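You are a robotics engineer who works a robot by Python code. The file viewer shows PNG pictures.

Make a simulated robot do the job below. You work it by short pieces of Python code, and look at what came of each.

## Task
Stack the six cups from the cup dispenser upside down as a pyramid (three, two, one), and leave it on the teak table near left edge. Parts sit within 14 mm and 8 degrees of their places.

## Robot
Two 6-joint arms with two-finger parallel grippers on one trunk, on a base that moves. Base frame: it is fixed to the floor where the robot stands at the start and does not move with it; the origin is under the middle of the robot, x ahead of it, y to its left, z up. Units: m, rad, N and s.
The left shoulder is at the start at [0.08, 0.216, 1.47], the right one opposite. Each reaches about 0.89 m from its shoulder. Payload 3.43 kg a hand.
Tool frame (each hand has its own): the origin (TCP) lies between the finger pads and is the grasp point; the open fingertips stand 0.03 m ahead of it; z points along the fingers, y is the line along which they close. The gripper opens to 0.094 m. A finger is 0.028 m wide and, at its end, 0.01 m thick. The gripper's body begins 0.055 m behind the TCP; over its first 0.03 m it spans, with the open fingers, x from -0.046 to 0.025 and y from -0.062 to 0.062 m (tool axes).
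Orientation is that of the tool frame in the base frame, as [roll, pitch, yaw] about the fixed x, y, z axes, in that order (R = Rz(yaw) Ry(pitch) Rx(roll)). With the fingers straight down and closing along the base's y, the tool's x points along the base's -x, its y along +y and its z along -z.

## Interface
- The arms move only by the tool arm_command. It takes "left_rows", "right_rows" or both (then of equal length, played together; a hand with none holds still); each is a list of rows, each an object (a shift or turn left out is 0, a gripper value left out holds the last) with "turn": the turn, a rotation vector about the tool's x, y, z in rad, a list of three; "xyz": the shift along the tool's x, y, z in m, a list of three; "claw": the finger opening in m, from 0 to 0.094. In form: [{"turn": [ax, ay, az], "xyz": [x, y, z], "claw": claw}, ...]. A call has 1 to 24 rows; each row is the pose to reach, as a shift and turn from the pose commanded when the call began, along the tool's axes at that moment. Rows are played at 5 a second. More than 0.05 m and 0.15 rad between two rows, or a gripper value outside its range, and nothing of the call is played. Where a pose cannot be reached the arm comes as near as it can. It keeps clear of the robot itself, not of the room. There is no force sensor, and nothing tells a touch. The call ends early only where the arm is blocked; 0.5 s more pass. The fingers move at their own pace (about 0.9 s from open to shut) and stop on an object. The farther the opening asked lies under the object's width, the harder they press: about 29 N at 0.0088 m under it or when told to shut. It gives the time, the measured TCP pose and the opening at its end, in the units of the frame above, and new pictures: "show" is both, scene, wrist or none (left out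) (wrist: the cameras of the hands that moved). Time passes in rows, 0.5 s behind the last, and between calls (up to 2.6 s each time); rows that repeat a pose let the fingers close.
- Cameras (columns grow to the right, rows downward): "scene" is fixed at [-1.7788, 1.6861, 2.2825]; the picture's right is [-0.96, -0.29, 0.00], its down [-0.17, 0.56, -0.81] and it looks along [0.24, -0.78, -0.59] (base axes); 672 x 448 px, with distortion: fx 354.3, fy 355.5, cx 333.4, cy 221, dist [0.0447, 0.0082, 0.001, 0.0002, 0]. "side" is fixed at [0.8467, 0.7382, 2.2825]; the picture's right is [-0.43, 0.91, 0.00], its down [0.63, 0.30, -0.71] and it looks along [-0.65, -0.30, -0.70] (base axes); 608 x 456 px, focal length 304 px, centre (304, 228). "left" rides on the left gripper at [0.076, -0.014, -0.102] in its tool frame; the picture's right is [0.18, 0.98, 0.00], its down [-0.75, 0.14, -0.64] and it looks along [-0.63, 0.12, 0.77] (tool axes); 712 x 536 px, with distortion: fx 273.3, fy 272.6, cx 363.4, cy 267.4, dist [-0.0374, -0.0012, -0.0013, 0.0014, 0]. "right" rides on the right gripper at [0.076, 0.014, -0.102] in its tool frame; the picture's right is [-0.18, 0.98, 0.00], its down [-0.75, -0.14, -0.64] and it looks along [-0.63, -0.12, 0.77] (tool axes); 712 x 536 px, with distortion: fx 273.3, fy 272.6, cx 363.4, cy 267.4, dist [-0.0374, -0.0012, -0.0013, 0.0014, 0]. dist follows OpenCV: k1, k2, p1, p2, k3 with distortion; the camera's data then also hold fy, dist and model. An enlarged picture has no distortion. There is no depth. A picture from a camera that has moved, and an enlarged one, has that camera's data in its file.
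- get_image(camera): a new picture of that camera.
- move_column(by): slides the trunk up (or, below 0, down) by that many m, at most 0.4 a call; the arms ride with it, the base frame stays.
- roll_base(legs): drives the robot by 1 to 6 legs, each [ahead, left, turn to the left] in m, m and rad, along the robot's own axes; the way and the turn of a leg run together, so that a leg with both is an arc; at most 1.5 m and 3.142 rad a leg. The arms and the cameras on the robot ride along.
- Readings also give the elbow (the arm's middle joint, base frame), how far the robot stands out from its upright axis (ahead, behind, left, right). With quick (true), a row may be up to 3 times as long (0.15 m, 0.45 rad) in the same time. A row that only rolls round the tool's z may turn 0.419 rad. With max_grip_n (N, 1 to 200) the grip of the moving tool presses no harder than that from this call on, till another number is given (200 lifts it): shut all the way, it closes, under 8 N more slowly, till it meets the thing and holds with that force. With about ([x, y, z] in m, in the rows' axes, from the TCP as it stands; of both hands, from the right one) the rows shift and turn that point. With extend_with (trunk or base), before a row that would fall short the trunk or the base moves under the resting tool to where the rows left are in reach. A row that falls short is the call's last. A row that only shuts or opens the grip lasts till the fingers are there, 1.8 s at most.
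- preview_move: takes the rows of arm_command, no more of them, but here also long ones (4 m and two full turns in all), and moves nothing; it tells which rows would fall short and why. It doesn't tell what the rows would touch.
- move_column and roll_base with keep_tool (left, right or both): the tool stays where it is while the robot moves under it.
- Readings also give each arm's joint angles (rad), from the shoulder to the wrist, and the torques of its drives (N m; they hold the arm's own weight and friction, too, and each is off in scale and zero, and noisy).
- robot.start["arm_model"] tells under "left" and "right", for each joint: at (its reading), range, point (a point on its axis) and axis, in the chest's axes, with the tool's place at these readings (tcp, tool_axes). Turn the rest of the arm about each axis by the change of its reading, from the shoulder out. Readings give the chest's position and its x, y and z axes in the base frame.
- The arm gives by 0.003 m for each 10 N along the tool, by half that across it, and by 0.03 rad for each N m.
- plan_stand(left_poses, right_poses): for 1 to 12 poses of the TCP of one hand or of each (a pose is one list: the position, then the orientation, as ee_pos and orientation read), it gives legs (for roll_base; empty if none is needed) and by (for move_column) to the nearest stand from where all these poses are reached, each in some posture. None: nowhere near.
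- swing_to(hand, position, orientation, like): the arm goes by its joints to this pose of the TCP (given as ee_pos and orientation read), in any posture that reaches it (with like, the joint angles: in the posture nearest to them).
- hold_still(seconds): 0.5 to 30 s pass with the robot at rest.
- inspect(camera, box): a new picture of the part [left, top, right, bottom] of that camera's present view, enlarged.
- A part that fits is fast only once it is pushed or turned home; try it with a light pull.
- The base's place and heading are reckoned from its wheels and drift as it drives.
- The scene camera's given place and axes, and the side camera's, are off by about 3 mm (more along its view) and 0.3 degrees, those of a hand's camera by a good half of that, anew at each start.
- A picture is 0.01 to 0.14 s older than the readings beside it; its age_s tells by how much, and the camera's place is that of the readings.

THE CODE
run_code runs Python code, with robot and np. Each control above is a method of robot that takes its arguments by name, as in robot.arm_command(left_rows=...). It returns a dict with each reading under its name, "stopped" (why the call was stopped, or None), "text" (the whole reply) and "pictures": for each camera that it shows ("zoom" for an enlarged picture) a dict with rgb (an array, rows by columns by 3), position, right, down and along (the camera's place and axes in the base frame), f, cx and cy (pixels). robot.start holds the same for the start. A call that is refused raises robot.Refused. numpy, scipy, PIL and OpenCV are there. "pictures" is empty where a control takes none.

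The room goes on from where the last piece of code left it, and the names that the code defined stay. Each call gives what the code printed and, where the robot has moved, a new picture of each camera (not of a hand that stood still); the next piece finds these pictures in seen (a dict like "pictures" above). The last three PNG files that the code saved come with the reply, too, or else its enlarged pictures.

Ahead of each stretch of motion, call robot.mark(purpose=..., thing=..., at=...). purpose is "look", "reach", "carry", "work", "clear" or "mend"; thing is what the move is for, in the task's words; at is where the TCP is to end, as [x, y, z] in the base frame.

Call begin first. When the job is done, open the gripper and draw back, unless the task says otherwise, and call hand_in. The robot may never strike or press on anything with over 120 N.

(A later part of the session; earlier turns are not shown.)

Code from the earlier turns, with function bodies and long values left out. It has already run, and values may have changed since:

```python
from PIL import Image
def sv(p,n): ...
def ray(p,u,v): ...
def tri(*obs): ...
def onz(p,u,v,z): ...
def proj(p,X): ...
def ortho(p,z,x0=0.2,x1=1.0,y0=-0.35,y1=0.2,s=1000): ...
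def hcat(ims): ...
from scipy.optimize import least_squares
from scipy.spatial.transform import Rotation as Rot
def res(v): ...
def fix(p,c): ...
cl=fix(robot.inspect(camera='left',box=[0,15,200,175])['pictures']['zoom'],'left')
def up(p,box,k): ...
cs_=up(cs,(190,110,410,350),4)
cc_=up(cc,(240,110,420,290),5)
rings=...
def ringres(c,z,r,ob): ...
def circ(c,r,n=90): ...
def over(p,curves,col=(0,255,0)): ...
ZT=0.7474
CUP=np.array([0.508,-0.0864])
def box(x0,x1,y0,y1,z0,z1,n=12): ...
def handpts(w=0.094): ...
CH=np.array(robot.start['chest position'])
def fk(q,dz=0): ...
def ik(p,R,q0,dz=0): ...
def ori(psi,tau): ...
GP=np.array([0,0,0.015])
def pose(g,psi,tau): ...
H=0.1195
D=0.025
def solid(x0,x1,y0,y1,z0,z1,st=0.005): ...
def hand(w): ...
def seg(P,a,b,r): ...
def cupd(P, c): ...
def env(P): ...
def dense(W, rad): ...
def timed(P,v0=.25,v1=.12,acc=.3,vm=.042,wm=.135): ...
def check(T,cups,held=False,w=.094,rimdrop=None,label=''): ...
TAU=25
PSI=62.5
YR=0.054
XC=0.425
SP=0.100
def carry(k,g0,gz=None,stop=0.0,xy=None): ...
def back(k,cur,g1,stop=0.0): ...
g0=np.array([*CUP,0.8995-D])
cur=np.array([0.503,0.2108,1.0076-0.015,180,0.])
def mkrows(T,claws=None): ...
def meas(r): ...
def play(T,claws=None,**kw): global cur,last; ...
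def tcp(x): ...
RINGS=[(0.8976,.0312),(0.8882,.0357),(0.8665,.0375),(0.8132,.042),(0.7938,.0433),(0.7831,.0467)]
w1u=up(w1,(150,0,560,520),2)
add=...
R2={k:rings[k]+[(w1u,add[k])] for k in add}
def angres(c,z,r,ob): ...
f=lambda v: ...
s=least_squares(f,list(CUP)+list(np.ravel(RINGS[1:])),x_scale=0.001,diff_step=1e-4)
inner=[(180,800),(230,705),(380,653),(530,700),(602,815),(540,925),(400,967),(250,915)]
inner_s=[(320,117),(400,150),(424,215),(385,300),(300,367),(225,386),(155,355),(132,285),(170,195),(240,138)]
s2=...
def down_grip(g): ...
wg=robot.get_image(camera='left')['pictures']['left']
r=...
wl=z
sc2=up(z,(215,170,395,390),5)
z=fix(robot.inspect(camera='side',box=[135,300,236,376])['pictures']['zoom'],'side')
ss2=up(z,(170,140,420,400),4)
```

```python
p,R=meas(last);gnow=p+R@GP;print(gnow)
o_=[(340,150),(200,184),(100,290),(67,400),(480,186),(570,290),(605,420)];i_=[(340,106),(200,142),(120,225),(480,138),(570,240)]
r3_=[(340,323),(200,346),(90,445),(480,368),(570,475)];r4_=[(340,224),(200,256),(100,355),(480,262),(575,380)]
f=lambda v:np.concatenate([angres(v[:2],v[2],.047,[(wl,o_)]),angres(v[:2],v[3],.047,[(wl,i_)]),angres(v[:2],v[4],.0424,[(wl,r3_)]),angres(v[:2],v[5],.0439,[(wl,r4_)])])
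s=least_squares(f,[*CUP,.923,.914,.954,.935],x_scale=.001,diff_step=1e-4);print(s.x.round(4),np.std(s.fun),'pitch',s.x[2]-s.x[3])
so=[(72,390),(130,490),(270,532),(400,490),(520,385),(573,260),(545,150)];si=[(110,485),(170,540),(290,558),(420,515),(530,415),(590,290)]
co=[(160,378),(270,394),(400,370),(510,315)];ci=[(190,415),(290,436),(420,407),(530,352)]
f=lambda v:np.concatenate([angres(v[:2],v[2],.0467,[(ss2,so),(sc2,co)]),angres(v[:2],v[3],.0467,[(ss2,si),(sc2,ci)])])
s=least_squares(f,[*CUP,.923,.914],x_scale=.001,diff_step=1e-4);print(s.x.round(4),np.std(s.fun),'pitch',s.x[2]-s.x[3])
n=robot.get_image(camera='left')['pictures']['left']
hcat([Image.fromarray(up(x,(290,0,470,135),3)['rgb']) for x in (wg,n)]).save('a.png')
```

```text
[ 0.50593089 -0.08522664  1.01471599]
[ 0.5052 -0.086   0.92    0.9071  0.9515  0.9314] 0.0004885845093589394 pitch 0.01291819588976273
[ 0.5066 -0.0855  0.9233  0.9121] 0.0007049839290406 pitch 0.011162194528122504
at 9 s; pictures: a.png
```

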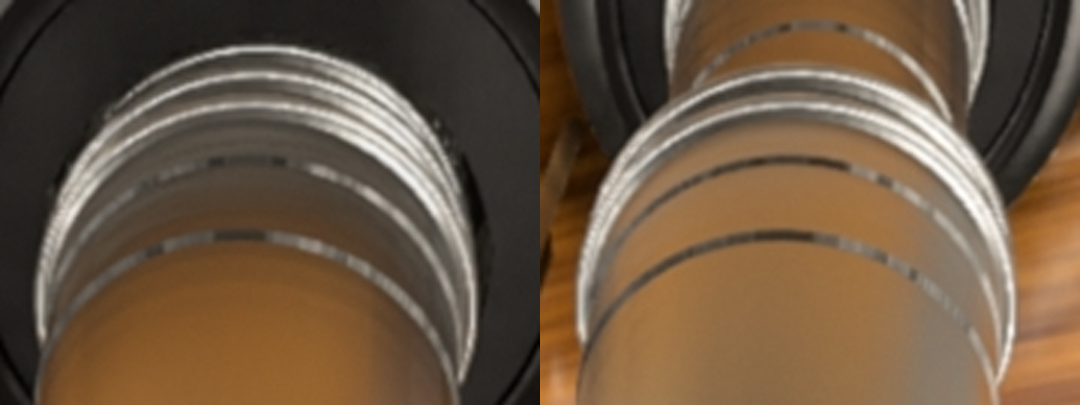

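```python
gz=0.8562
W=[cur,[CUP[0]+.003,CUP[1]+.03,1.028,PSI+12,TAU],[XC+SP,YR,1.02,112,TAU],[XC+SP,YR,gz+.04,135,TAU],[XC+SP,YR,gz,135,TAU]]
T=timed(dense(W,[.02,.05,.02]),v0=.2,v1=.08,acc=.22)
Tl=T.copy();Tl[:,2]-=.014
check(Tl,{'disp':[*CUP,0.78]},True,.078,label='pair')
robot.mark(purpose='carry',thing='nested pair of cups, to the far place of the bottom row',at=tcp(T[-1]))
r=play(T);print(r['left_joint torques'])
z=robot.inspect(camera='left',box=[290,0,470,135])['pictures']['zoom'];sv(z,'a.png');wl2=z
z=fix(robot.inspect(camera='scene',box=[40,150,152,225])['pictures']['zoom'],'scene');sc3=up(z,(200,100,500,400),3);sv(sc3,'b.png')
z=fix(robot.inspect(camera='side',box=[160,320,261,396])['pictures']['zoom'],'side');ss3=z;sv(z,'c.png')
```

```text
pair 15 rows {'cup-disp': (0.012, 0.5)} elbow 1.34 1.71 pitch -1.8 roll -1.48 -0.59
t 12.0 stopped None g [0.5224 0.0553 0.8566] err mm [-2.6  1.3  0.4] rot err deg [-0.    0.03 -0.31] w 0.0742 chest z 1.4694
[0.18, 11.38, 0.67, 6.79, 0.2, 0.51, -0.01]
at 12 s; pictures: scene, left, side, a.png, b.png, c.png
```

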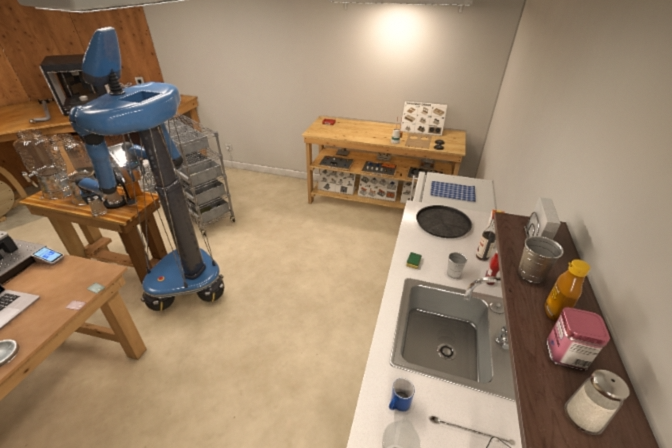

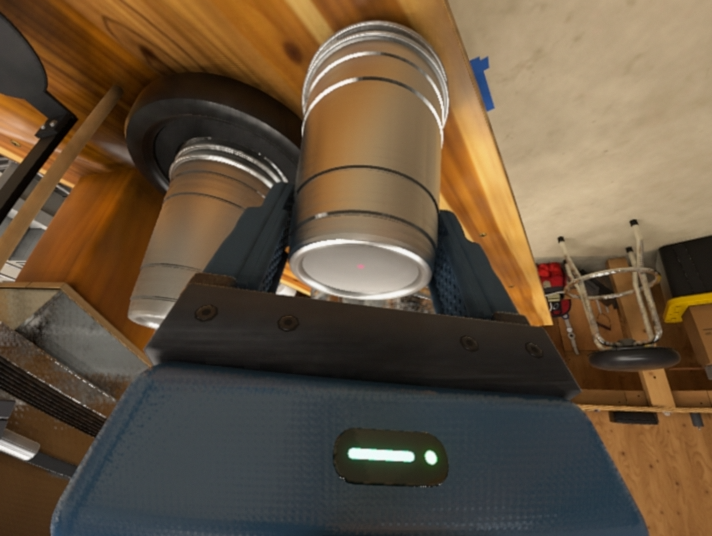

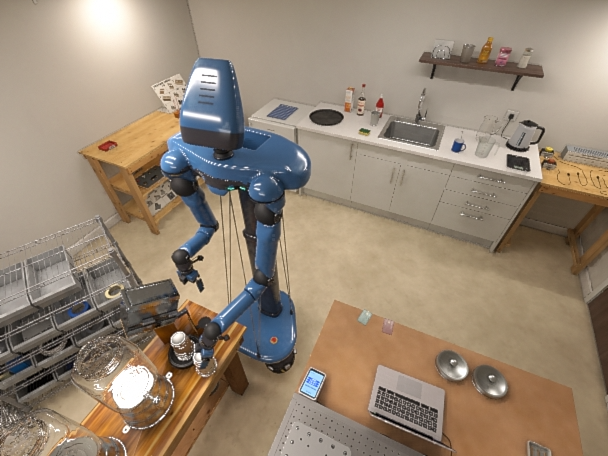

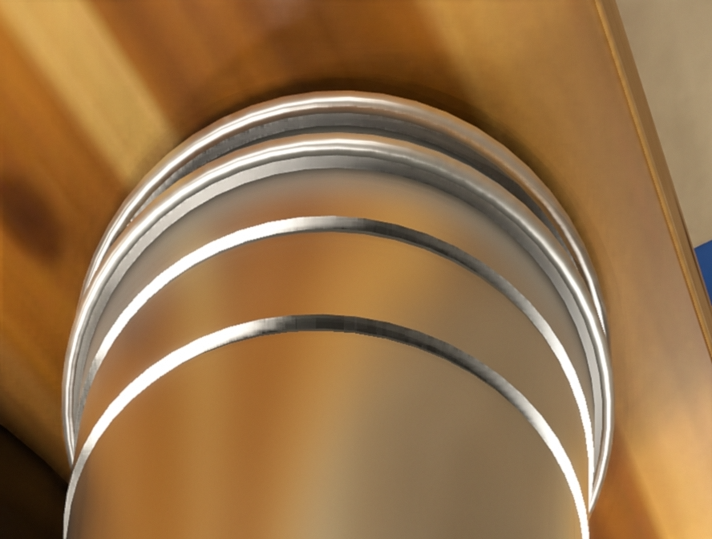

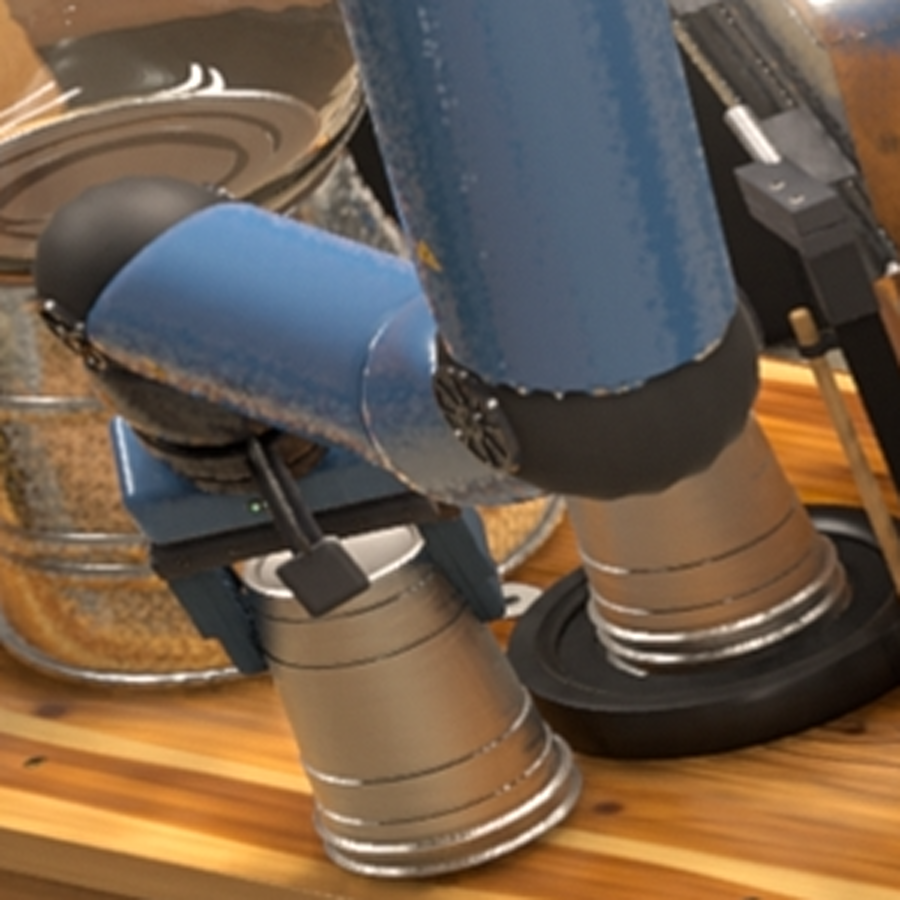

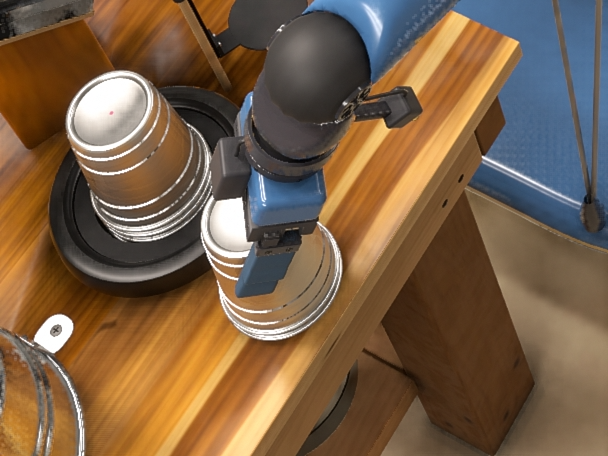

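```python
robot.mark(purpose='mend',thing='outer cup of the nested pair: grip lightly and lift it off',at=tcp(cur+[0,0,.04,0,0]))
r=play([cur],[0.084])
wl3=robot.inspect(camera='left',box=[290,0,470,135])['pictures']['zoom']
r=play([cur],[0.0],max_grip_n=4)
wl4=robot.inspect(camera='left',box=[290,0,470,135])['pictures']['zoom']
hcat([Image.fromarray(x['rgb'][:400,200:480]) for x in (wl2,wl3,wl4)]).save('a.png')
if r['left_width']<0.0785:
    r=play([cur+[0,0,dz,0,0] for dz in (.004,.011,.021,.032,.04)])
    wl5=robot.inspect(camera='left',box=[290,0,470,135])['pictures']['zoom'];sv(wl5,'b.png')
    z=fix(robot.inspect(camera='scene',box=[40,150,152,225])['pictures']['zoom'],'scene');sv(up(z,(200,100,500,420),3),'c.png')
```

```text
t 12.7 stopped None g [0.5225 0.0551 0.8564] err mm [-2.5  1.1  0.2] rot err deg [ 0.04 -0.01  0.23] w 0.0845 chest z 1.4694
t 14.1 stopped None g [0.5227 0.0552 0.8564] err mm [-2.3  1.2  0.2] rot err deg [0.08 0.03 0.23] w 0.0741 chest z 1.4694
t 15.4 stopped None g [0.5252 0.0559 0.8964] err mm [0.2 1.9 0.2] rot err deg [0.08 0.03 0.23] w 0.0741 chest z 1.4694
at 15 s; pictures: scene, left, side, a.png, b.png, c.png
```

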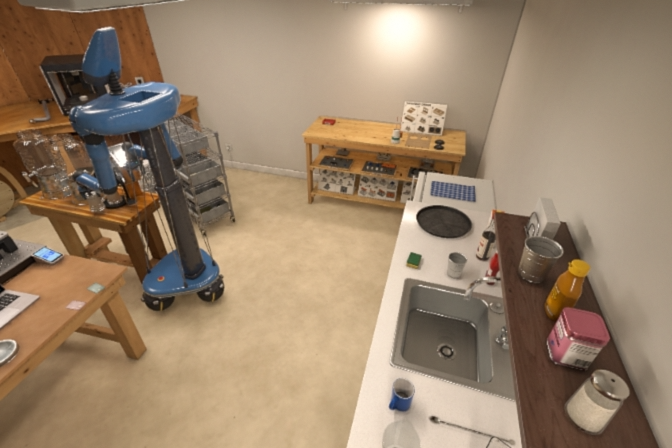

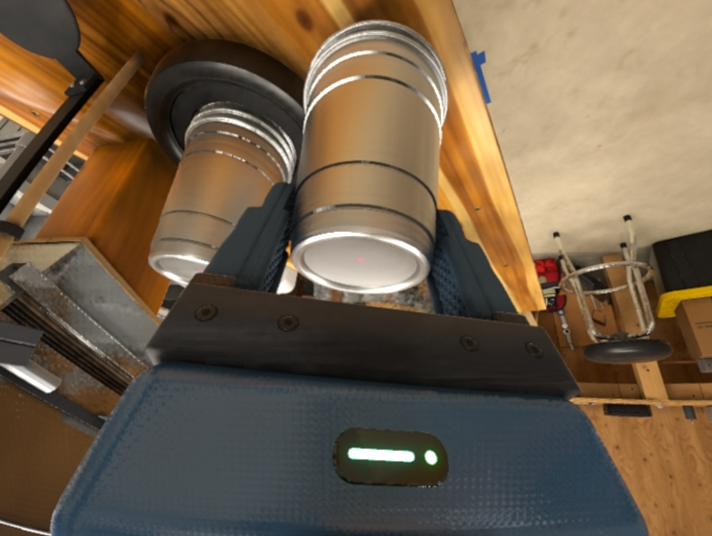

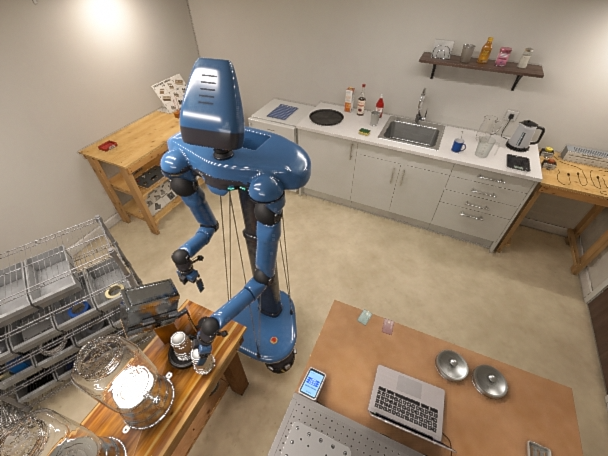

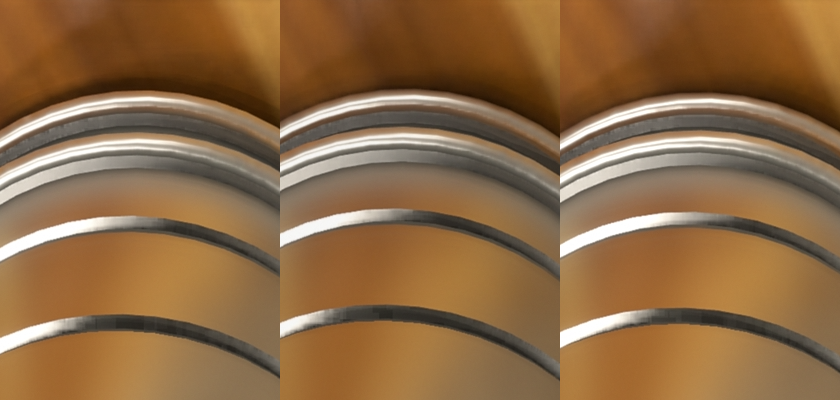

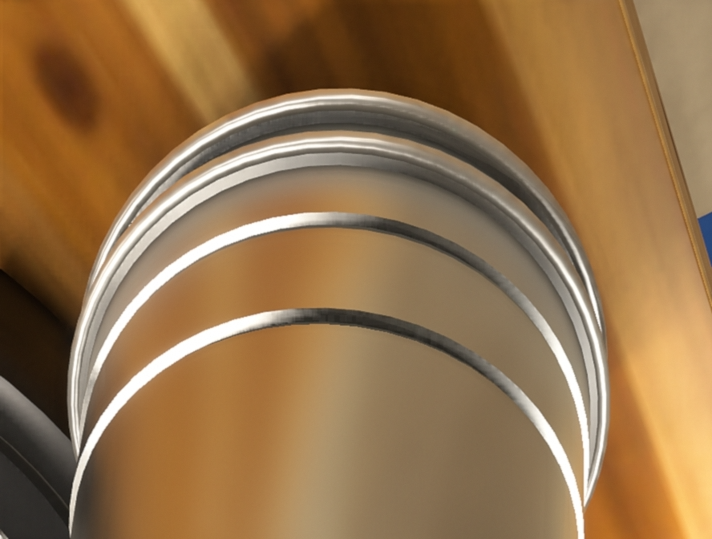

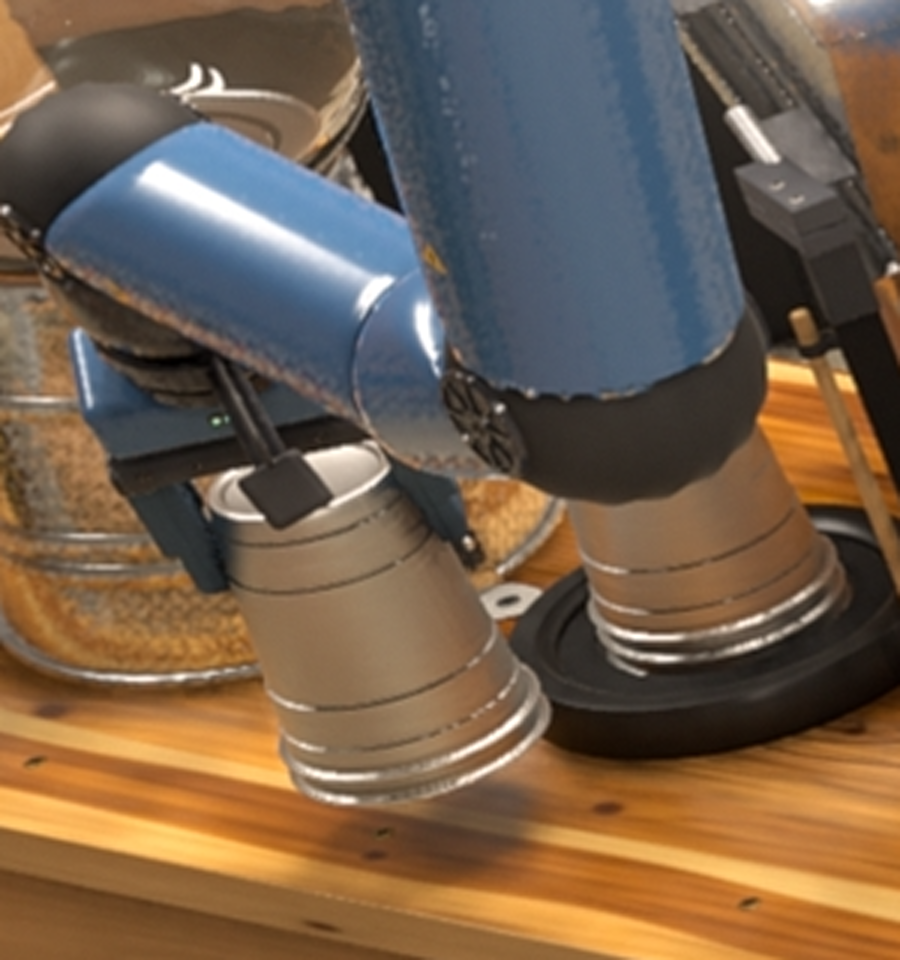

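```python
z=robot.inspect(camera='left',box=[250,140,480,313])['pictures']['zoom'];sv(z,'a.png');wf=z
p,R=meas(last);g=p+R@GP
hp=[h@R.T+p for h in handpts(last['left_width'])[:2]]
top=g[2]+0.022
over(wf,hp+[circ([g[0],g[1],top+z_-0.8985],r_,60) for z_,r_ in RINGS[:3]]).save('b.png')
z=fix(robot.inspect(camera='side',box=[160,320,261,396])['pictures']['zoom'],'side');sv(up(z,(160,150,360,350),4),'c.png')
print(last['text'])
```

```text
clock: 15.4
left_ee_pos: [0.5207, 0.0603, 0.91]
left_orientation: [3.141, 0.435, 2.36]
left_width: 0.0741
left_joint angles: [-0.246, 0.094, 0.0, 1.539, 0.227, -1.262, -0.562]
left_joint torques: [0.77, 11.46, 0.49, 7.09, 0.33, 0.39, -0.03]
left_elbow: [0.1507, 0.1977, 1.1122]
right_ee_pos: [0.2773, -0.1558, 1.0075]
right_orientation: [3.141, 0.0, -3.141]
right_width: 0.094
right_joint angles: [-0.293, -0.375, 0.0, 2.36, 0.0, -1.984, 0.293]
right_joint torques: [0.23, 2.22, -0.32, 6.92, 0.05, -0.04, -0.01]
right_elbow: [-0.0131, -0.2465, 1.1196]
left joints allow a turn about the tool's z of: [2.443, -3.491]
trunk travel left (down, up): [-0.801, 0.039]
robot x, y, heading: [-0.0011, -0.0011, 0.002]
stands out: [0.571, 0.332, 0.304, 0.307]
chest position: [0.0005, 0.0003, 1.4694]
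chest axes: [[1.0, 0.0, -0.0001], [0.0, 1.0, 0.0], [0.0001, 0.0, 1.0]]
at 15 s; pictures: a.png, b.png, c.png
```

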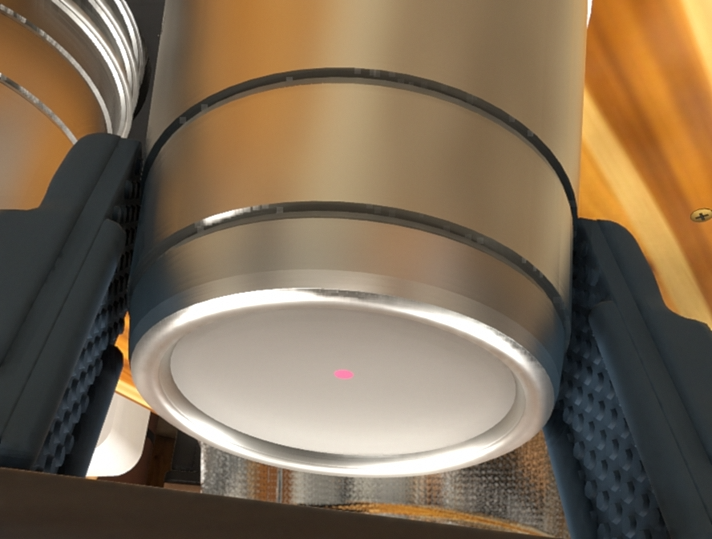

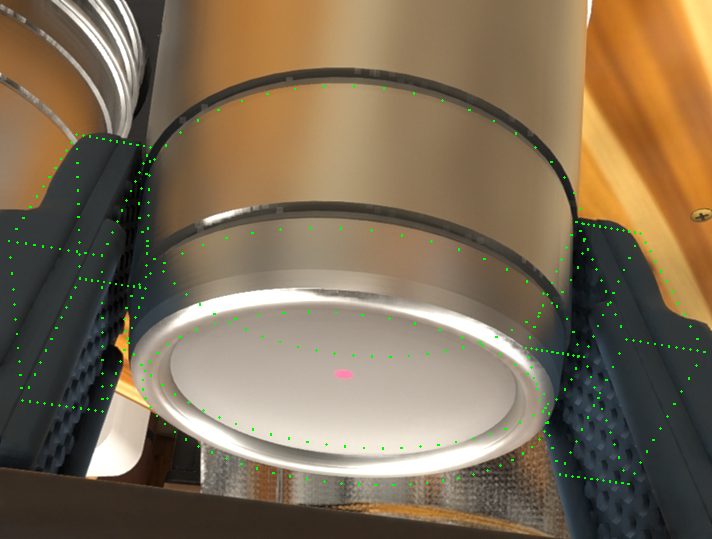

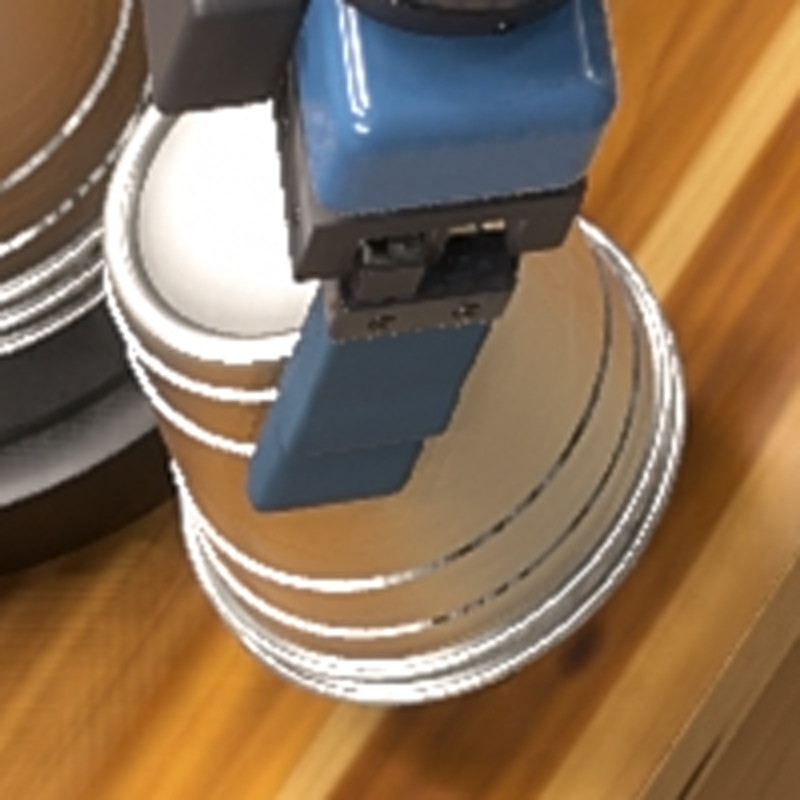

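```python
robot.mark(purpose='mend',thing='outer cup of the nested pair: grip it at its very base and lift it off',at=tcp(np.array([XC+SP,YR,0.9126,135,TAU])))
b=cur.copy()
def atz(b,z):x=b.copy();x[2]=z;return x
T=[atz(b,z) for z in (.888,.874,.863,.858,.8562,.8562)]
r=play(T,[None]*5+[0.086])
T=[atz(b,z) for z in (.865,.877,.8826,.8826)]
r=play(T,[None]*3+[0.0],max_grip_n=6)
wf2=robot.inspect(camera='left',box=[250,110,480,283])['pictures']['zoom'];sv(wf2,'a.png')
if 0.062<r['left_width']<0.075:
    r=play([atz(b,.8826+dz) for dz in (.004,.011,.021,.03)])
    wl6=robot.inspect(camera='left',box=[280,0,480,150])['pictures']['zoom'];sv(wl6,'b.png')
    z=fix(robot.inspect(camera='scene',box=[40,150,152,225])['pictures']['zoom'],'scene');sv(up(z,(200,100,500,420),3),'c.png')
```

```text
t 17.0 stopped None g [0.5251 0.056  0.8545] err mm [ 0.1  2.  -1.7] rot err deg [0.03 0.08 0.2 ] w 0.0861 chest z 1.4694
t 20.0 stopped None g [0.5247 0.0533 0.8845] err mm [-0.3 -0.7  1.9] rot err deg [0.08 0.03 0.23] w 0.0698 chest z 1.4694
t 21.1 stopped None g [0.5252 0.054  0.9126] err mm [ 0.2 -0.  -0. ] rot err deg [0.08 0.03 0.23] w 0.0697 chest z 1.4694
at 21 s; pictures: scene, left, side, a.png, b.png, c.png
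```

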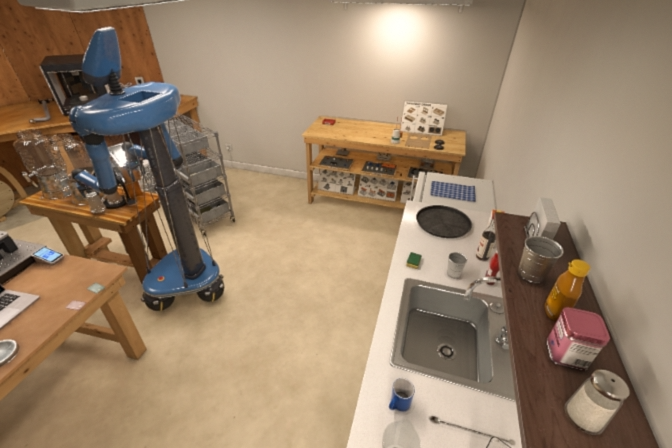

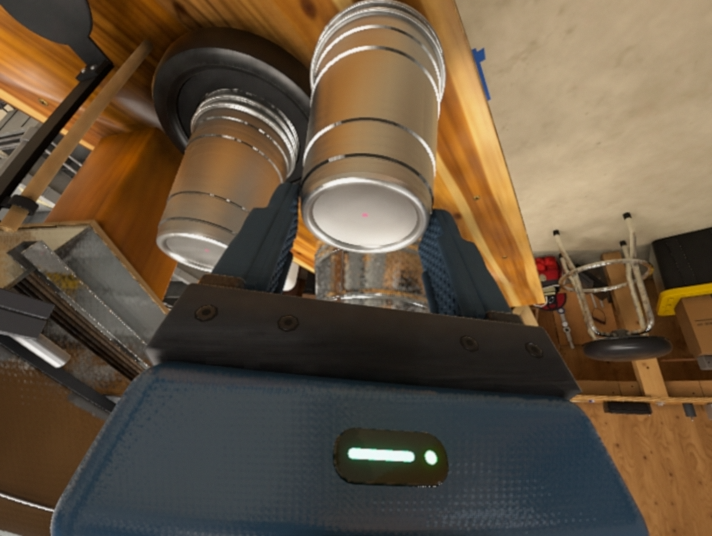

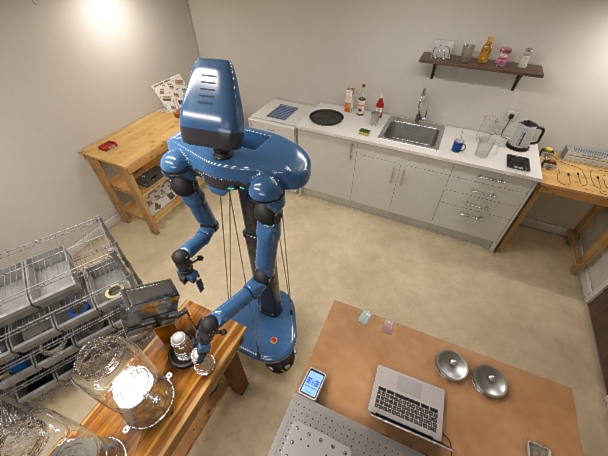

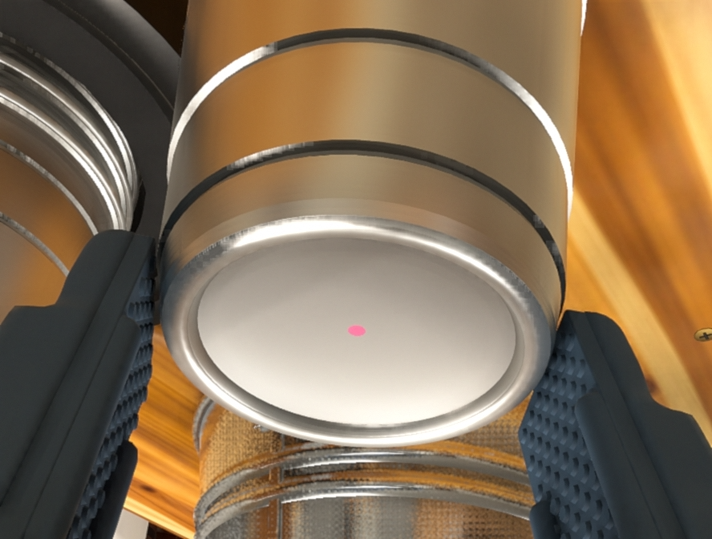

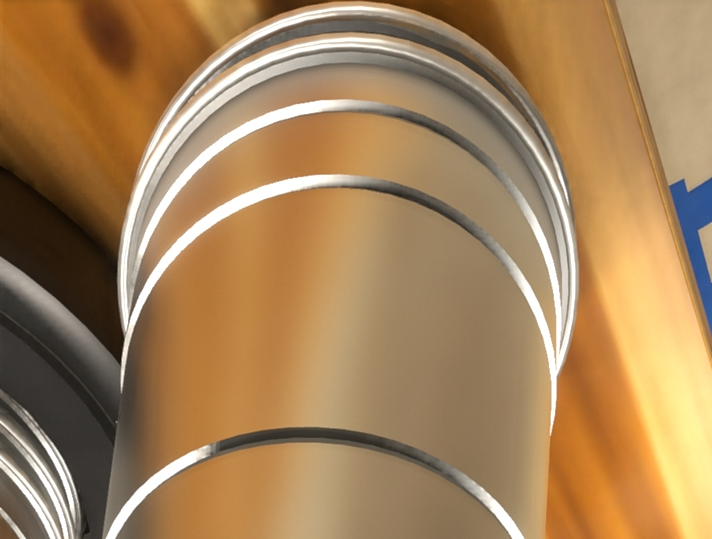

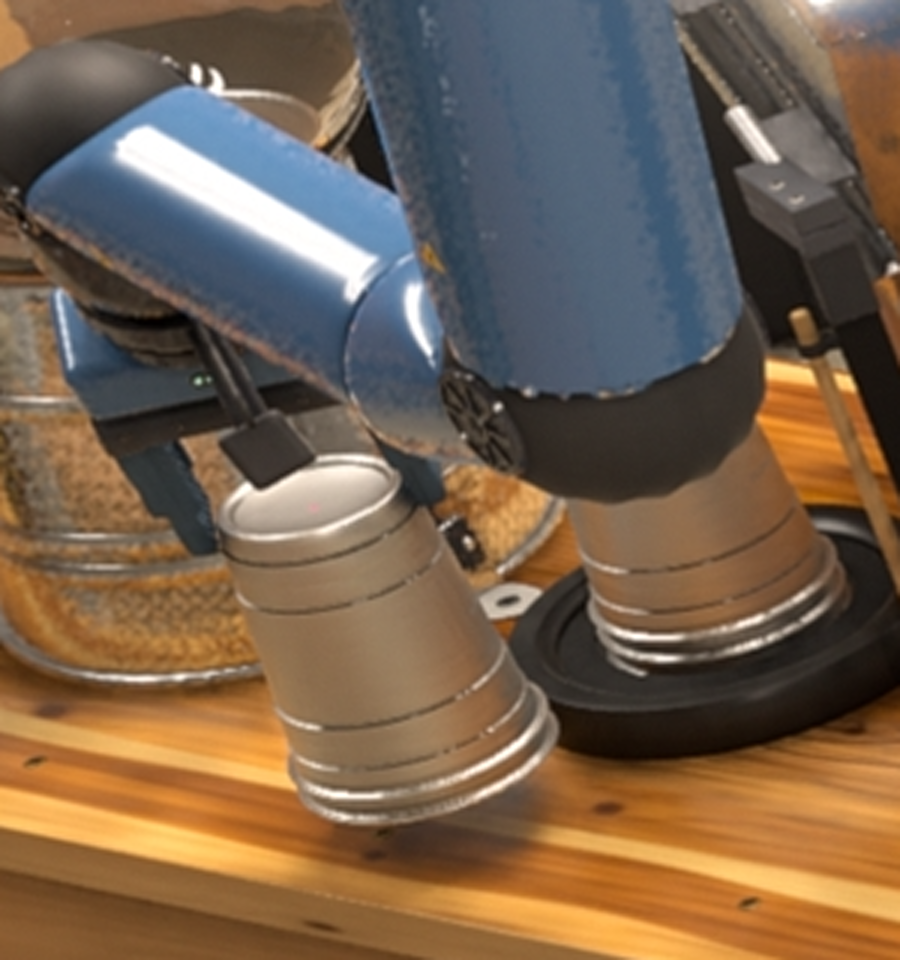

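```python
AMS=robot.start['arm_model']
def rodr(a,t):
    K=np.array([[0,-a[2],a[1]],[a[2],0,-a[0]],[-a[1],a[0],0]]);return np.eye(3)+np.sin(t)*K+(1-np.cos(t))*K@K
def fk2(s,q):
    A=AMS[s];R=np.array(A['tool_axes']).T;P=np.array(A['point']+[A['tcp']])
    for i in (6,5,4,3,1,0):
        a=np.array(A['axis'][i]);Q=rodr(a/np.linalg.norm(a),q[i]-A['at'][i]);c=np.array(A['point'][i])
        P[i+1:]=c+(P[i+1:]-c)@Q.T;R=Q@R
    return P[7]+CH,R,P+CH
IDX=[0,1,3,4,5,6]
def ik2(s,p,R,q0):
    def f(v):
        q=np.zeros(7);q[IDX]=v;a,b,_=fk2(s,q);E=b@R.T
        return np.r_[(a-p)*5,(E-np.eye(3)).ravel()*.7]
    o=least_squares(f,np.array(q0)[IDX],method='lm');q=np.zeros(7);q[IDX]=o.x
    rg=np.array(AMS[s]['range'])[IDX];mg=np.minimum(o.x-rg[:,0],rg[:,1]-o.x).min()
    return q,(mg if np.abs(o.fun).max()<2e-3 else -9)
qL=np.array(last['left_joint angles']);qR=np.array(last['right_joint angles'])
pL,RL=pose(cur[:3],cur[3],cur[4]);RR0=Rot.from_euler('xyz',[np.pi,0,np.pi]).as_matrix();pR0=np.array([0.2772,-0.1557,1.0077])
mT=np.array([np.sin(np.radians(TAU)),0,np.cos(np.radians(TAU))])
def mdir(al,be):
    al,be=np.radians([al,be]);return np.array([np.sin(be)*np.cos(al),np.sin(be)*np.sin(al),-np.cos(be)])
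def minrot(a,b):
    c=np.cross(a,b);return Rot.from_rotvec(c/np.linalg.norm(c)*np.arccos(a@b)).as_matrix()
out=[]
for al in (240,255,270):
  for be in (60,75,90):
    m=mdir(al,be)
    for Rm in ([.30,.05,1.12],[.36,.08,1.14],[.36,.03,1.2],[.42,.1,1.16]):
        Rm=np.array(Rm);bl=[];br=[]
        for ro in range(-90,121,30):
            A=Rot.from_rotvec(m*np.radians(-ro)).as_matrix()@minrot(np.array([0,0,-1.]),m)@RL
            ms=[ik2('left',Rm-m*d-A@GP,A,qL) for d in (.135,.20)]
            bl.append((round(min(x[1] for x in ms),2),ro,round(np.degrees(Rot.from_matrix(A@RL.T).magnitude()))))
        for ro in (-30,0,30):
            B=Rot.from_rotvec(m*np.radians(ro)).as_matrix()@minrot(np.array([0,0,-1.]),-m)@RR0
            q_=qR.copy();q_[4]=-1.;q_[5]=-1.5
            ms=[max([ik2('right',Rm+m*d,B,q_*[1,1,1,1,sg,1,1]) for sg in(1,-1)],key=lambda x:x[1]) for d in (-.005,.06)]
            W_=np.array([Rm+m*d for d in np.linspace(0,.265,12)])
            br.append((round(min(x[1] for x in ms),2),ro,round(min(v for k,v in env(W_).items() if k!='rhand')-.05,3)))
        print(al,be,Rm,'L',[b_ for b_ in bl if b_[0]>.12][:4],'R',max(br))
```

```text
240 60 [0.3  0.05 1.12] L [] R (np.float64(0.61), -30, np.float64(0.102))
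240 60 [0.36 0.08 1.14] L [] R (np.float64(0.75), 30, np.float64(0.065))
240 60 [0.36 0.03 1.2 ] L [] R (np.float64(0.55), 30, np.float64(0.04))
240 60 [0.42 0.1  1.16] L [] R (np.float64(0.88), 30, np.float64(0.023))
240 75 [0.3  0.05 1.12] L [] R (np.float64(0.48), 30, np.float64(0.102))
240 75 [0.36 0.08 1.14] L [] R (np.float64(0.57), 30, np.float64(0.065))
240 75 [0.36 0.03 1.2 ] L [] R (np.float64(0.35), 30, np.float64(0.041))
240 75 [0.42 0.1  1.16] L [] R (np.float64(0.61), 30, np.float64(0.023))
240 90 [0.3  0.05 1.12] L [] R (np.float64(0.32), 30, np.float64(0.102))
240 90 [0.36 0.08 1.14] L [] R (np.float64(0.33), 30, np.float64(0.065))
240 90 [0.36 0.03 1.2 ] L [] R (np.float64(0.13), 30, np.float64(0.053))
240 90 [0.42 0.1  1.16] L [] R (np.float64(0.39), 30, np.float64(0.024))
255 60 [0.3  0.05 1.12] L [] R (np.float64(0.69), 30, np.float64(0.047))
255 60 [0.36 0.08 1.14] L [] R (np.float64(0.8), 30, np.float64(0.008))
255 60 [0.36 0.03 1.2 ] L [] R (np.float64(0.62), 30, np.float64(-0.015))
255 60 [0.42 0.1  1.16] L [] R (np.float64(0.86), 30, np.float64(-0.036))
255 75 [0.3  0.05 1.12] L [] R (np.float64(0.61), 30, np.float64(0.042))
255 75 [0.36 0.08 1.14] L [] R (np.float64(0.65), 30, np.float64(0.002))
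255 75 [0.36 0.03 1.2 ] L [] R (np.float64(0.45), 30, np.float64(-0.021))
255 75 [0.42 0.1  1.16] L [] R (np.float64(0.72), 30, np.float64(-0.042))
255 90 [0.3  0.05 1.12] L [] R (np.float64(0.38), 30, np.float64(0.04))
255 90 [0.36 0.08 1.14] L [] R (np.float64(0.43), 30, np.float64(0.0))
255 90 [0.36 0.03 1.2 ] L [] R (np.float64(0.25), 30, np.float64(0.007))
255 90 [0.42 0.1  1.16] L [] R (np.float64(0.51), 30, np.float64(-0.038))
270 60 [0.3  0.05 1.12] L [] R (np.float64(0.43), 30, np.float64(-0.009))
270 60 [0.36 0.08 1.14] L [] R (np.float64(0.53), 30, np.float64(-0.048))
270 60 [0.36 0.03 1.2 ] L [] R (np.float64(0.48), 30, np.float64(-0.05))
270 60 [0.42 0.1  1.16] L [] R (np.float64(0.58), 30, np.float64(-0.043))
270 75 [0.3  0.05 1.12] L [] R (np.float64(0.45), 30, np.float64(-0.021))
270 75 [0.36 0.08 1.14] L [] R (np.float64(0.57), 30, np.float64(-0.05))
270 75 [0.36 0.03 1.2 ] L [] R (np.float64(0.45), 30, np.float64(-0.05))
270 75 [0.42 0.1  1.16] L [] R (np.float64(0.62), 30, np.float64(-0.05))
270 90 [0.3  0.05 1.12] L [] R (np.float64(0.44), 30, np.float64(-0.025))
270 90 [0.36 0.08 1.14] L [] R (np.float64(0.54), 30, np.float64(-0.05))
270 90 [0.36 0.03 1.2 ] L [] R (np.float64(0.37), 30, np.float64(0.0))
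270 90 [0.42 0.1  1.16] L [] R (np.float64(0.58), 30, np.float64(-0.04))
at 21 s; pictures: none, as the robot has not moved
```

```python
A_=AMS['left'];P_=np.array(A_['point']);L1=np.linalg.norm(P_[3]-P_[1]);L2=np.linalg.norm(P_[5]-P_[3])
SH={'left':np.array([.0803,.2159,1.4696]),'right':np.array([.0803,-.2153,1.4696])}
def arm(s,Wr,dz=0):
    d=Wr-SH[s]-[0,0,dz];h=np.hypot(d[:,0],d[:,1]);u=np.stack([d[:,0]/h,d[:,1]/h,0*h],1);r=np.hypot(h,d[:,2])
    ok=(r<L1+L2-.015)&(r>.30)&(np.abs(np.arctan2(d[:,1],d[:,0]))<1.7)
    a=np.arctan2(d[:,2],h)-np.arccos(np.clip((L1**2+r**2-L2**2)/(2*L1*r),-1,1))
    E=SH[s]+[0,0,dz]+L1*(np.cos(a)[:,None]*u+np.sin(a)[:,None]*[0,0,1])
    f=Wr-E;el=np.arctan2(f[:,2],(f*u).sum(1))+np.radians(6.6)
    return ok&(a>-np.pi/2-.75),E,np.cos(el)[:,None]*u+np.sin(el)[:,None]*[0,0,1]
def envd(P,extra=True):
    n=P[:,:2]@[.462,.887];t=P[:,:2]@[.887,-.462]
    zt=1.057+(t-.396)*.41
    b=np.linalg.norm(np.maximum(np.stack([n-.072,-.06-n,.39-t,t-.68,(P[:,2]-np.minimum(zt,1.15))*.92],1),0),axis=1)
    tb=np.linalg.norm(np.maximum(np.stack([.263-P[:,0],P[:,1]-.113,P[:,2]-.75],1),0),axis=1)
    col=np.hypot(P[:,0]-0.0,P[:,1]*.8)-.12
    jar=np.linalg.norm(np.maximum(np.stack([np.hypot(P[:,0]-.758,P[:,1]+.09)-.125,P[:,2]-1.25],1),0),axis=1)
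    o=[b,tb,col,jar,seg(P,[.44,-.133,.978],[.56,-.195,1.034],.01),seg(P,[.436,-.124,.972],[.397,-.104,.968],.015),seg(P,[.402,-.103,.96],[.402,-.1,.78],.02),seg(P,[.75,0,.97],[.75,.08,.97],.04),seg(P,[*CUP,.78],[*CUP,.87],.048),seg(P,[.35,-.087,.77],[.35,-.087,.7701],.04)]
    if extra:o.append(seg(P,[.375,.054,.95],[.475,.054,.95],.05))
    return np.min(o,0)
rng=np.random.default_rng(0);N=400000
Rm=np.stack([rng.uniform(.2,.6,N),rng.uniform(-.15,.3,N),rng.uniform(.9,1.35,N)],1)
al=rng.uniform(180,330,N);be=rng.uniform(10,130,N);m=mdir(al,be).T;ph=rng.uniform(0,2*np.pi,N);fr=rng.choice([0,.5,1.],N)
a=np.cross(m,[0,0,1.]);a/=np.linalg.norm(a,axis=1)[:,None];b=np.cross(m,a)
zl_=m*mT[2]+mT[0]*(np.cos(ph)[:,None]*a+np.sin(ph)[:,None]*b)
mg=np.full(N,9.);cl_=np.full(N,9.);good=np.ones(N,bool)
for st in (0,1):
    Wl=Rm-m*(.13+st*.14*fr)[:,None]-.22*zl_;ok,E,f=arm('left',Wl);good&=ok;mg=np.minimum(mg,2.007-np.arccos((f*zl_).sum(1)))
    Wr=Rm+m*(.2+st*np.maximum(.14*(1-fr),.05))[:,None];ok,E2,f=arm('right',Wr);good&=ok;mg=np.minimum(mg,2.007-np.arccos((-f*m).sum(1)))
    for t in np.linspace(0,1,5):
        cl_=np.minimum.reduce([cl_,envd(Wr*t+Rm*(1-t))-.06,envd(Wr*t+E2*(1-t))-.045,envd(Wl*t+Rm*(1-t))-.06])
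good&=(mg>.1)&(cl_>.03);print(good.sum())
sc=np.minimum(mg,.3)+np.minimum(cl_,.06)*3-be/400
for i in np.argsort(-np.where(good,sc,-9))[:25]:
    if good[i]:print(Rm[i].round(2),round(al[i]),round(be[i]),'zl',zl_[i].round(2),'fr',fr[i],'mg',mg[i].round(2),'cl',cl_[i].round(3))
```

```text
1175
[ 0.48 -0.04  1.34] 256 70 zl [-0.03 -1.    0.04] fr 0.0 mg 0.33 cl 0.064
[ 0.48 -0.14  1.35] 268 69 zl [ 0.19 -0.98  0.01] fr 0.5 mg 0.3 cl 0.066
[ 0.47 -0.09  1.32] 254 74 zl [ 0.09 -1.   -0.03] fr 0.0 mg 0.31 cl 0.063
[ 0.48 -0.14  1.34] 265 74 zl [ 0.3  -0.95 -0.07] fr 1.0 mg 0.32 cl 0.085
[ 0.55 -0.11  1.34] 259 75 zl [ 0.15 -0.99  0.01] fr 1.0 mg 0.34 cl 0.066
[ 0.55 -0.09  1.34] 260 76 zl [ 0.18 -0.98  0.01] fr 1.0 mg 0.33 cl 0.063
[ 0.51 -0.09  1.33] 261 77 zl [ 0.25 -0.97 -0.05] fr 1.0 mg 0.31 cl 0.073
[ 0.54 -0.05  1.35] 252 72 zl [ 0.1  -0.98 -0.16] fr 0.0 mg 0.29 cl 0.062
[ 0.46 -0.01  1.32] 263 79 zl [ 0.26 -0.97  0.02] fr 0.5 mg 0.3 cl 0.072
[ 0.51 -0.03  1.34] 260 74 zl [ 0.02 -0.99  0.12] fr 0.5 mg 0.29 cl 0.08
[ 0.43 -0.07  1.31] 266 80 zl [ 0.07 -0.97  0.23] fr 0.5 mg 0.33 cl 0.066
[ 0.52 -0.13  1.32] 264 80 zl [ 0.2  -0.97  0.13] fr 1.0 mg 0.3 cl 0.065
[0.49 0.06 1.34] 274 80 zl [ 0.48 -0.87 -0.13] fr 0.0 mg 0.33 cl 0.071
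[ 0.53 -0.14  1.35] 260 80 zl [ 0.01 -0.97  0.22] fr 1.0 mg 0.38 cl 0.078
[ 0.45 -0.09  1.33] 268 71 zl [-0.13 -0.99  0.1 ] fr 0.5 mg 0.28 cl 0.061
[ 0.52 -0.02  1.33] 274 82 zl [ 0.46 -0.89  0.02] fr 0.5 mg 0.33 cl 0.063
[ 0.51 -0.13  1.3 ] 251 79 zl [-0.06 -0.99  0.16] fr 0.5 mg 0.37 cl 0.058
[ 0.42 -0.03  1.31] 269 82 zl [ 0.08 -0.96  0.28] fr 0.5 mg 0.32 cl 0.065
[ 0.54 -0.01  1.33] 262 83 zl [ 0.29 -0.96 -0.06] fr 0.5 mg 0.31 cl 0.071
[ 0.5  -0.1   1.28] 251 83 zl [-0.01 -0.98  0.17] fr 0.5 mg 0.35 cl 0.073
[ 0.5  -0.14  1.3 ] 248 83 zl [-0.06 -0.98  0.16] fr 0.5 mg 0.39 cl 0.067
[ 0.43 -0.12  1.34] 263 79 zl [ 0.3  -0.95 -0.08] fr 0.5 mg 0.29 cl 0.081
[ 0.52 -0.05  1.35] 248 81 zl [ 0.05 -0.99 -0.1 ] fr 0.0 mg 0.29 cl 0.088
[0.42 0.07 1.29] 275 84 zl [ 0.24 -0.93  0.29] fr 0.0 mg 0.3 cl 0.06
[0.5  0.13 1.3 ] 273 84 zl [ 0.27 -0.93  0.26] fr 0.0 mg 0.3 cl 0.062
at 21 s; pictures: none, as the robot has not moved
```

```python
for zmax in (1.05,1.15,1.22,1.27):
    gg=good&(Rm[:,2]<zmax);print('z<',zmax,gg.sum())
    for i in np.argsort(-np.where(gg,sc,-9))[:7]:
        if gg[i]:print(Rm[i].round(2),round(al[i]),round(be[i]),'zl',zl_[i].round(2),'fr',fr[i],'mg',mg[i].round(2),'cl',cl_[i].round(3))
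```

```text
z< 1.05 0
z< 1.15 18
[0.47 0.11 1.13] 274 119 zl [ 0.48 -0.75  0.45] fr 0.0 mg 0.15 cl 0.076
[0.43 0.09 1.14] 275 111 zl [ 0.41 -0.91  0.08] fr 0.0 mg 0.15 cl 0.053
[0.5  0.19 1.14] 271 113 zl [ 0.41 -0.88  0.24] fr 0.0 mg 0.13 cl 0.074
[0.49 0.05 1.15] 258 116 zl [ 0.07 -0.99  0.12] fr 0.0 mg 0.13 cl 0.062
[0.42 0.21 1.14] 291 117 zl [ 0.65 -0.55  0.53] fr 0.0 mg 0.14 cl 0.053
[ 0.48 -0.02  1.14] 257 108 zl [ 0.18 -0.98  0.12] fr 0.0 mg 0.17 cl 0.033
[0.48 0.08 1.11] 281 121 zl [ 0.53 -0.8   0.29] fr 0.5 mg 0.15 cl 0.052
z< 1.22 142
[0.5  0.05 1.21] 264 102 zl [ 0.28 -0.89  0.37] fr 0.0 mg 0.28 cl 0.082
[ 0.5  -0.09  1.2 ] 253 93 zl [ 0.06 -0.95  0.3 ] fr 0.5 mg 0.32 cl 0.036
[0.48 0.03 1.19] 263 100 zl [ 0.28 -0.9   0.34] fr 0.0 mg 0.25 cl 0.065
[0.48 0.16 1.22] 282 96 zl [ 0.49 -0.79  0.37] fr 0.0 mg 0.28 cl 0.042
[0.47 0.09 1.21] 275 100 zl [ 0.32 -0.81  0.49] fr 0.0 mg 0.22 cl 0.075
[0.5  0.02 1.19] 271 105 zl [ 0.43 -0.88  0.18] fr 0.5 mg 0.24 cl 0.058
[ 0.55 -0.01  1.2 ] 258 99 zl [ 0.12 -0.98 -0.13] fr 0.0 mg 0.28 cl 0.04
z< 1.27 335
[ 0.49 -0.06  1.27] 252 79 zl [-0.1  -0.98  0.19] fr 0.0 mg 0.31 cl 0.049
[ 0.5  -0.1   1.26] 250 94 zl [ 0.09 -0.99  0.13] fr 0.5 mg 0.36 cl 0.072
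[ 0.48 -0.13  1.25] 251 94 zl [ 0.04 -0.95  0.29] fr 1.0 mg 0.3 cl 0.072
[ 0.48 -0.09  1.25] 253 96 zl [ 0.01 -0.91  0.41] fr 0.5 mg 0.31 cl 0.07
[0.46 0.17 1.26] 280 97 zl [ 0.48 -0.8   0.36] fr 0.0 mg 0.31 cl 0.079
[0.5  0.18 1.26] 274 101 zl [ 0.47 -0.85  0.24] fr 0.0 mg 0.31 cl 0.067
[ 0.52 -0.03  1.26] 256 89 zl [-0.1  -0.92  0.39] fr 0.0 mg 0.26 cl 0.065
at 21 s; pictures: none, as the robot has not moved
```

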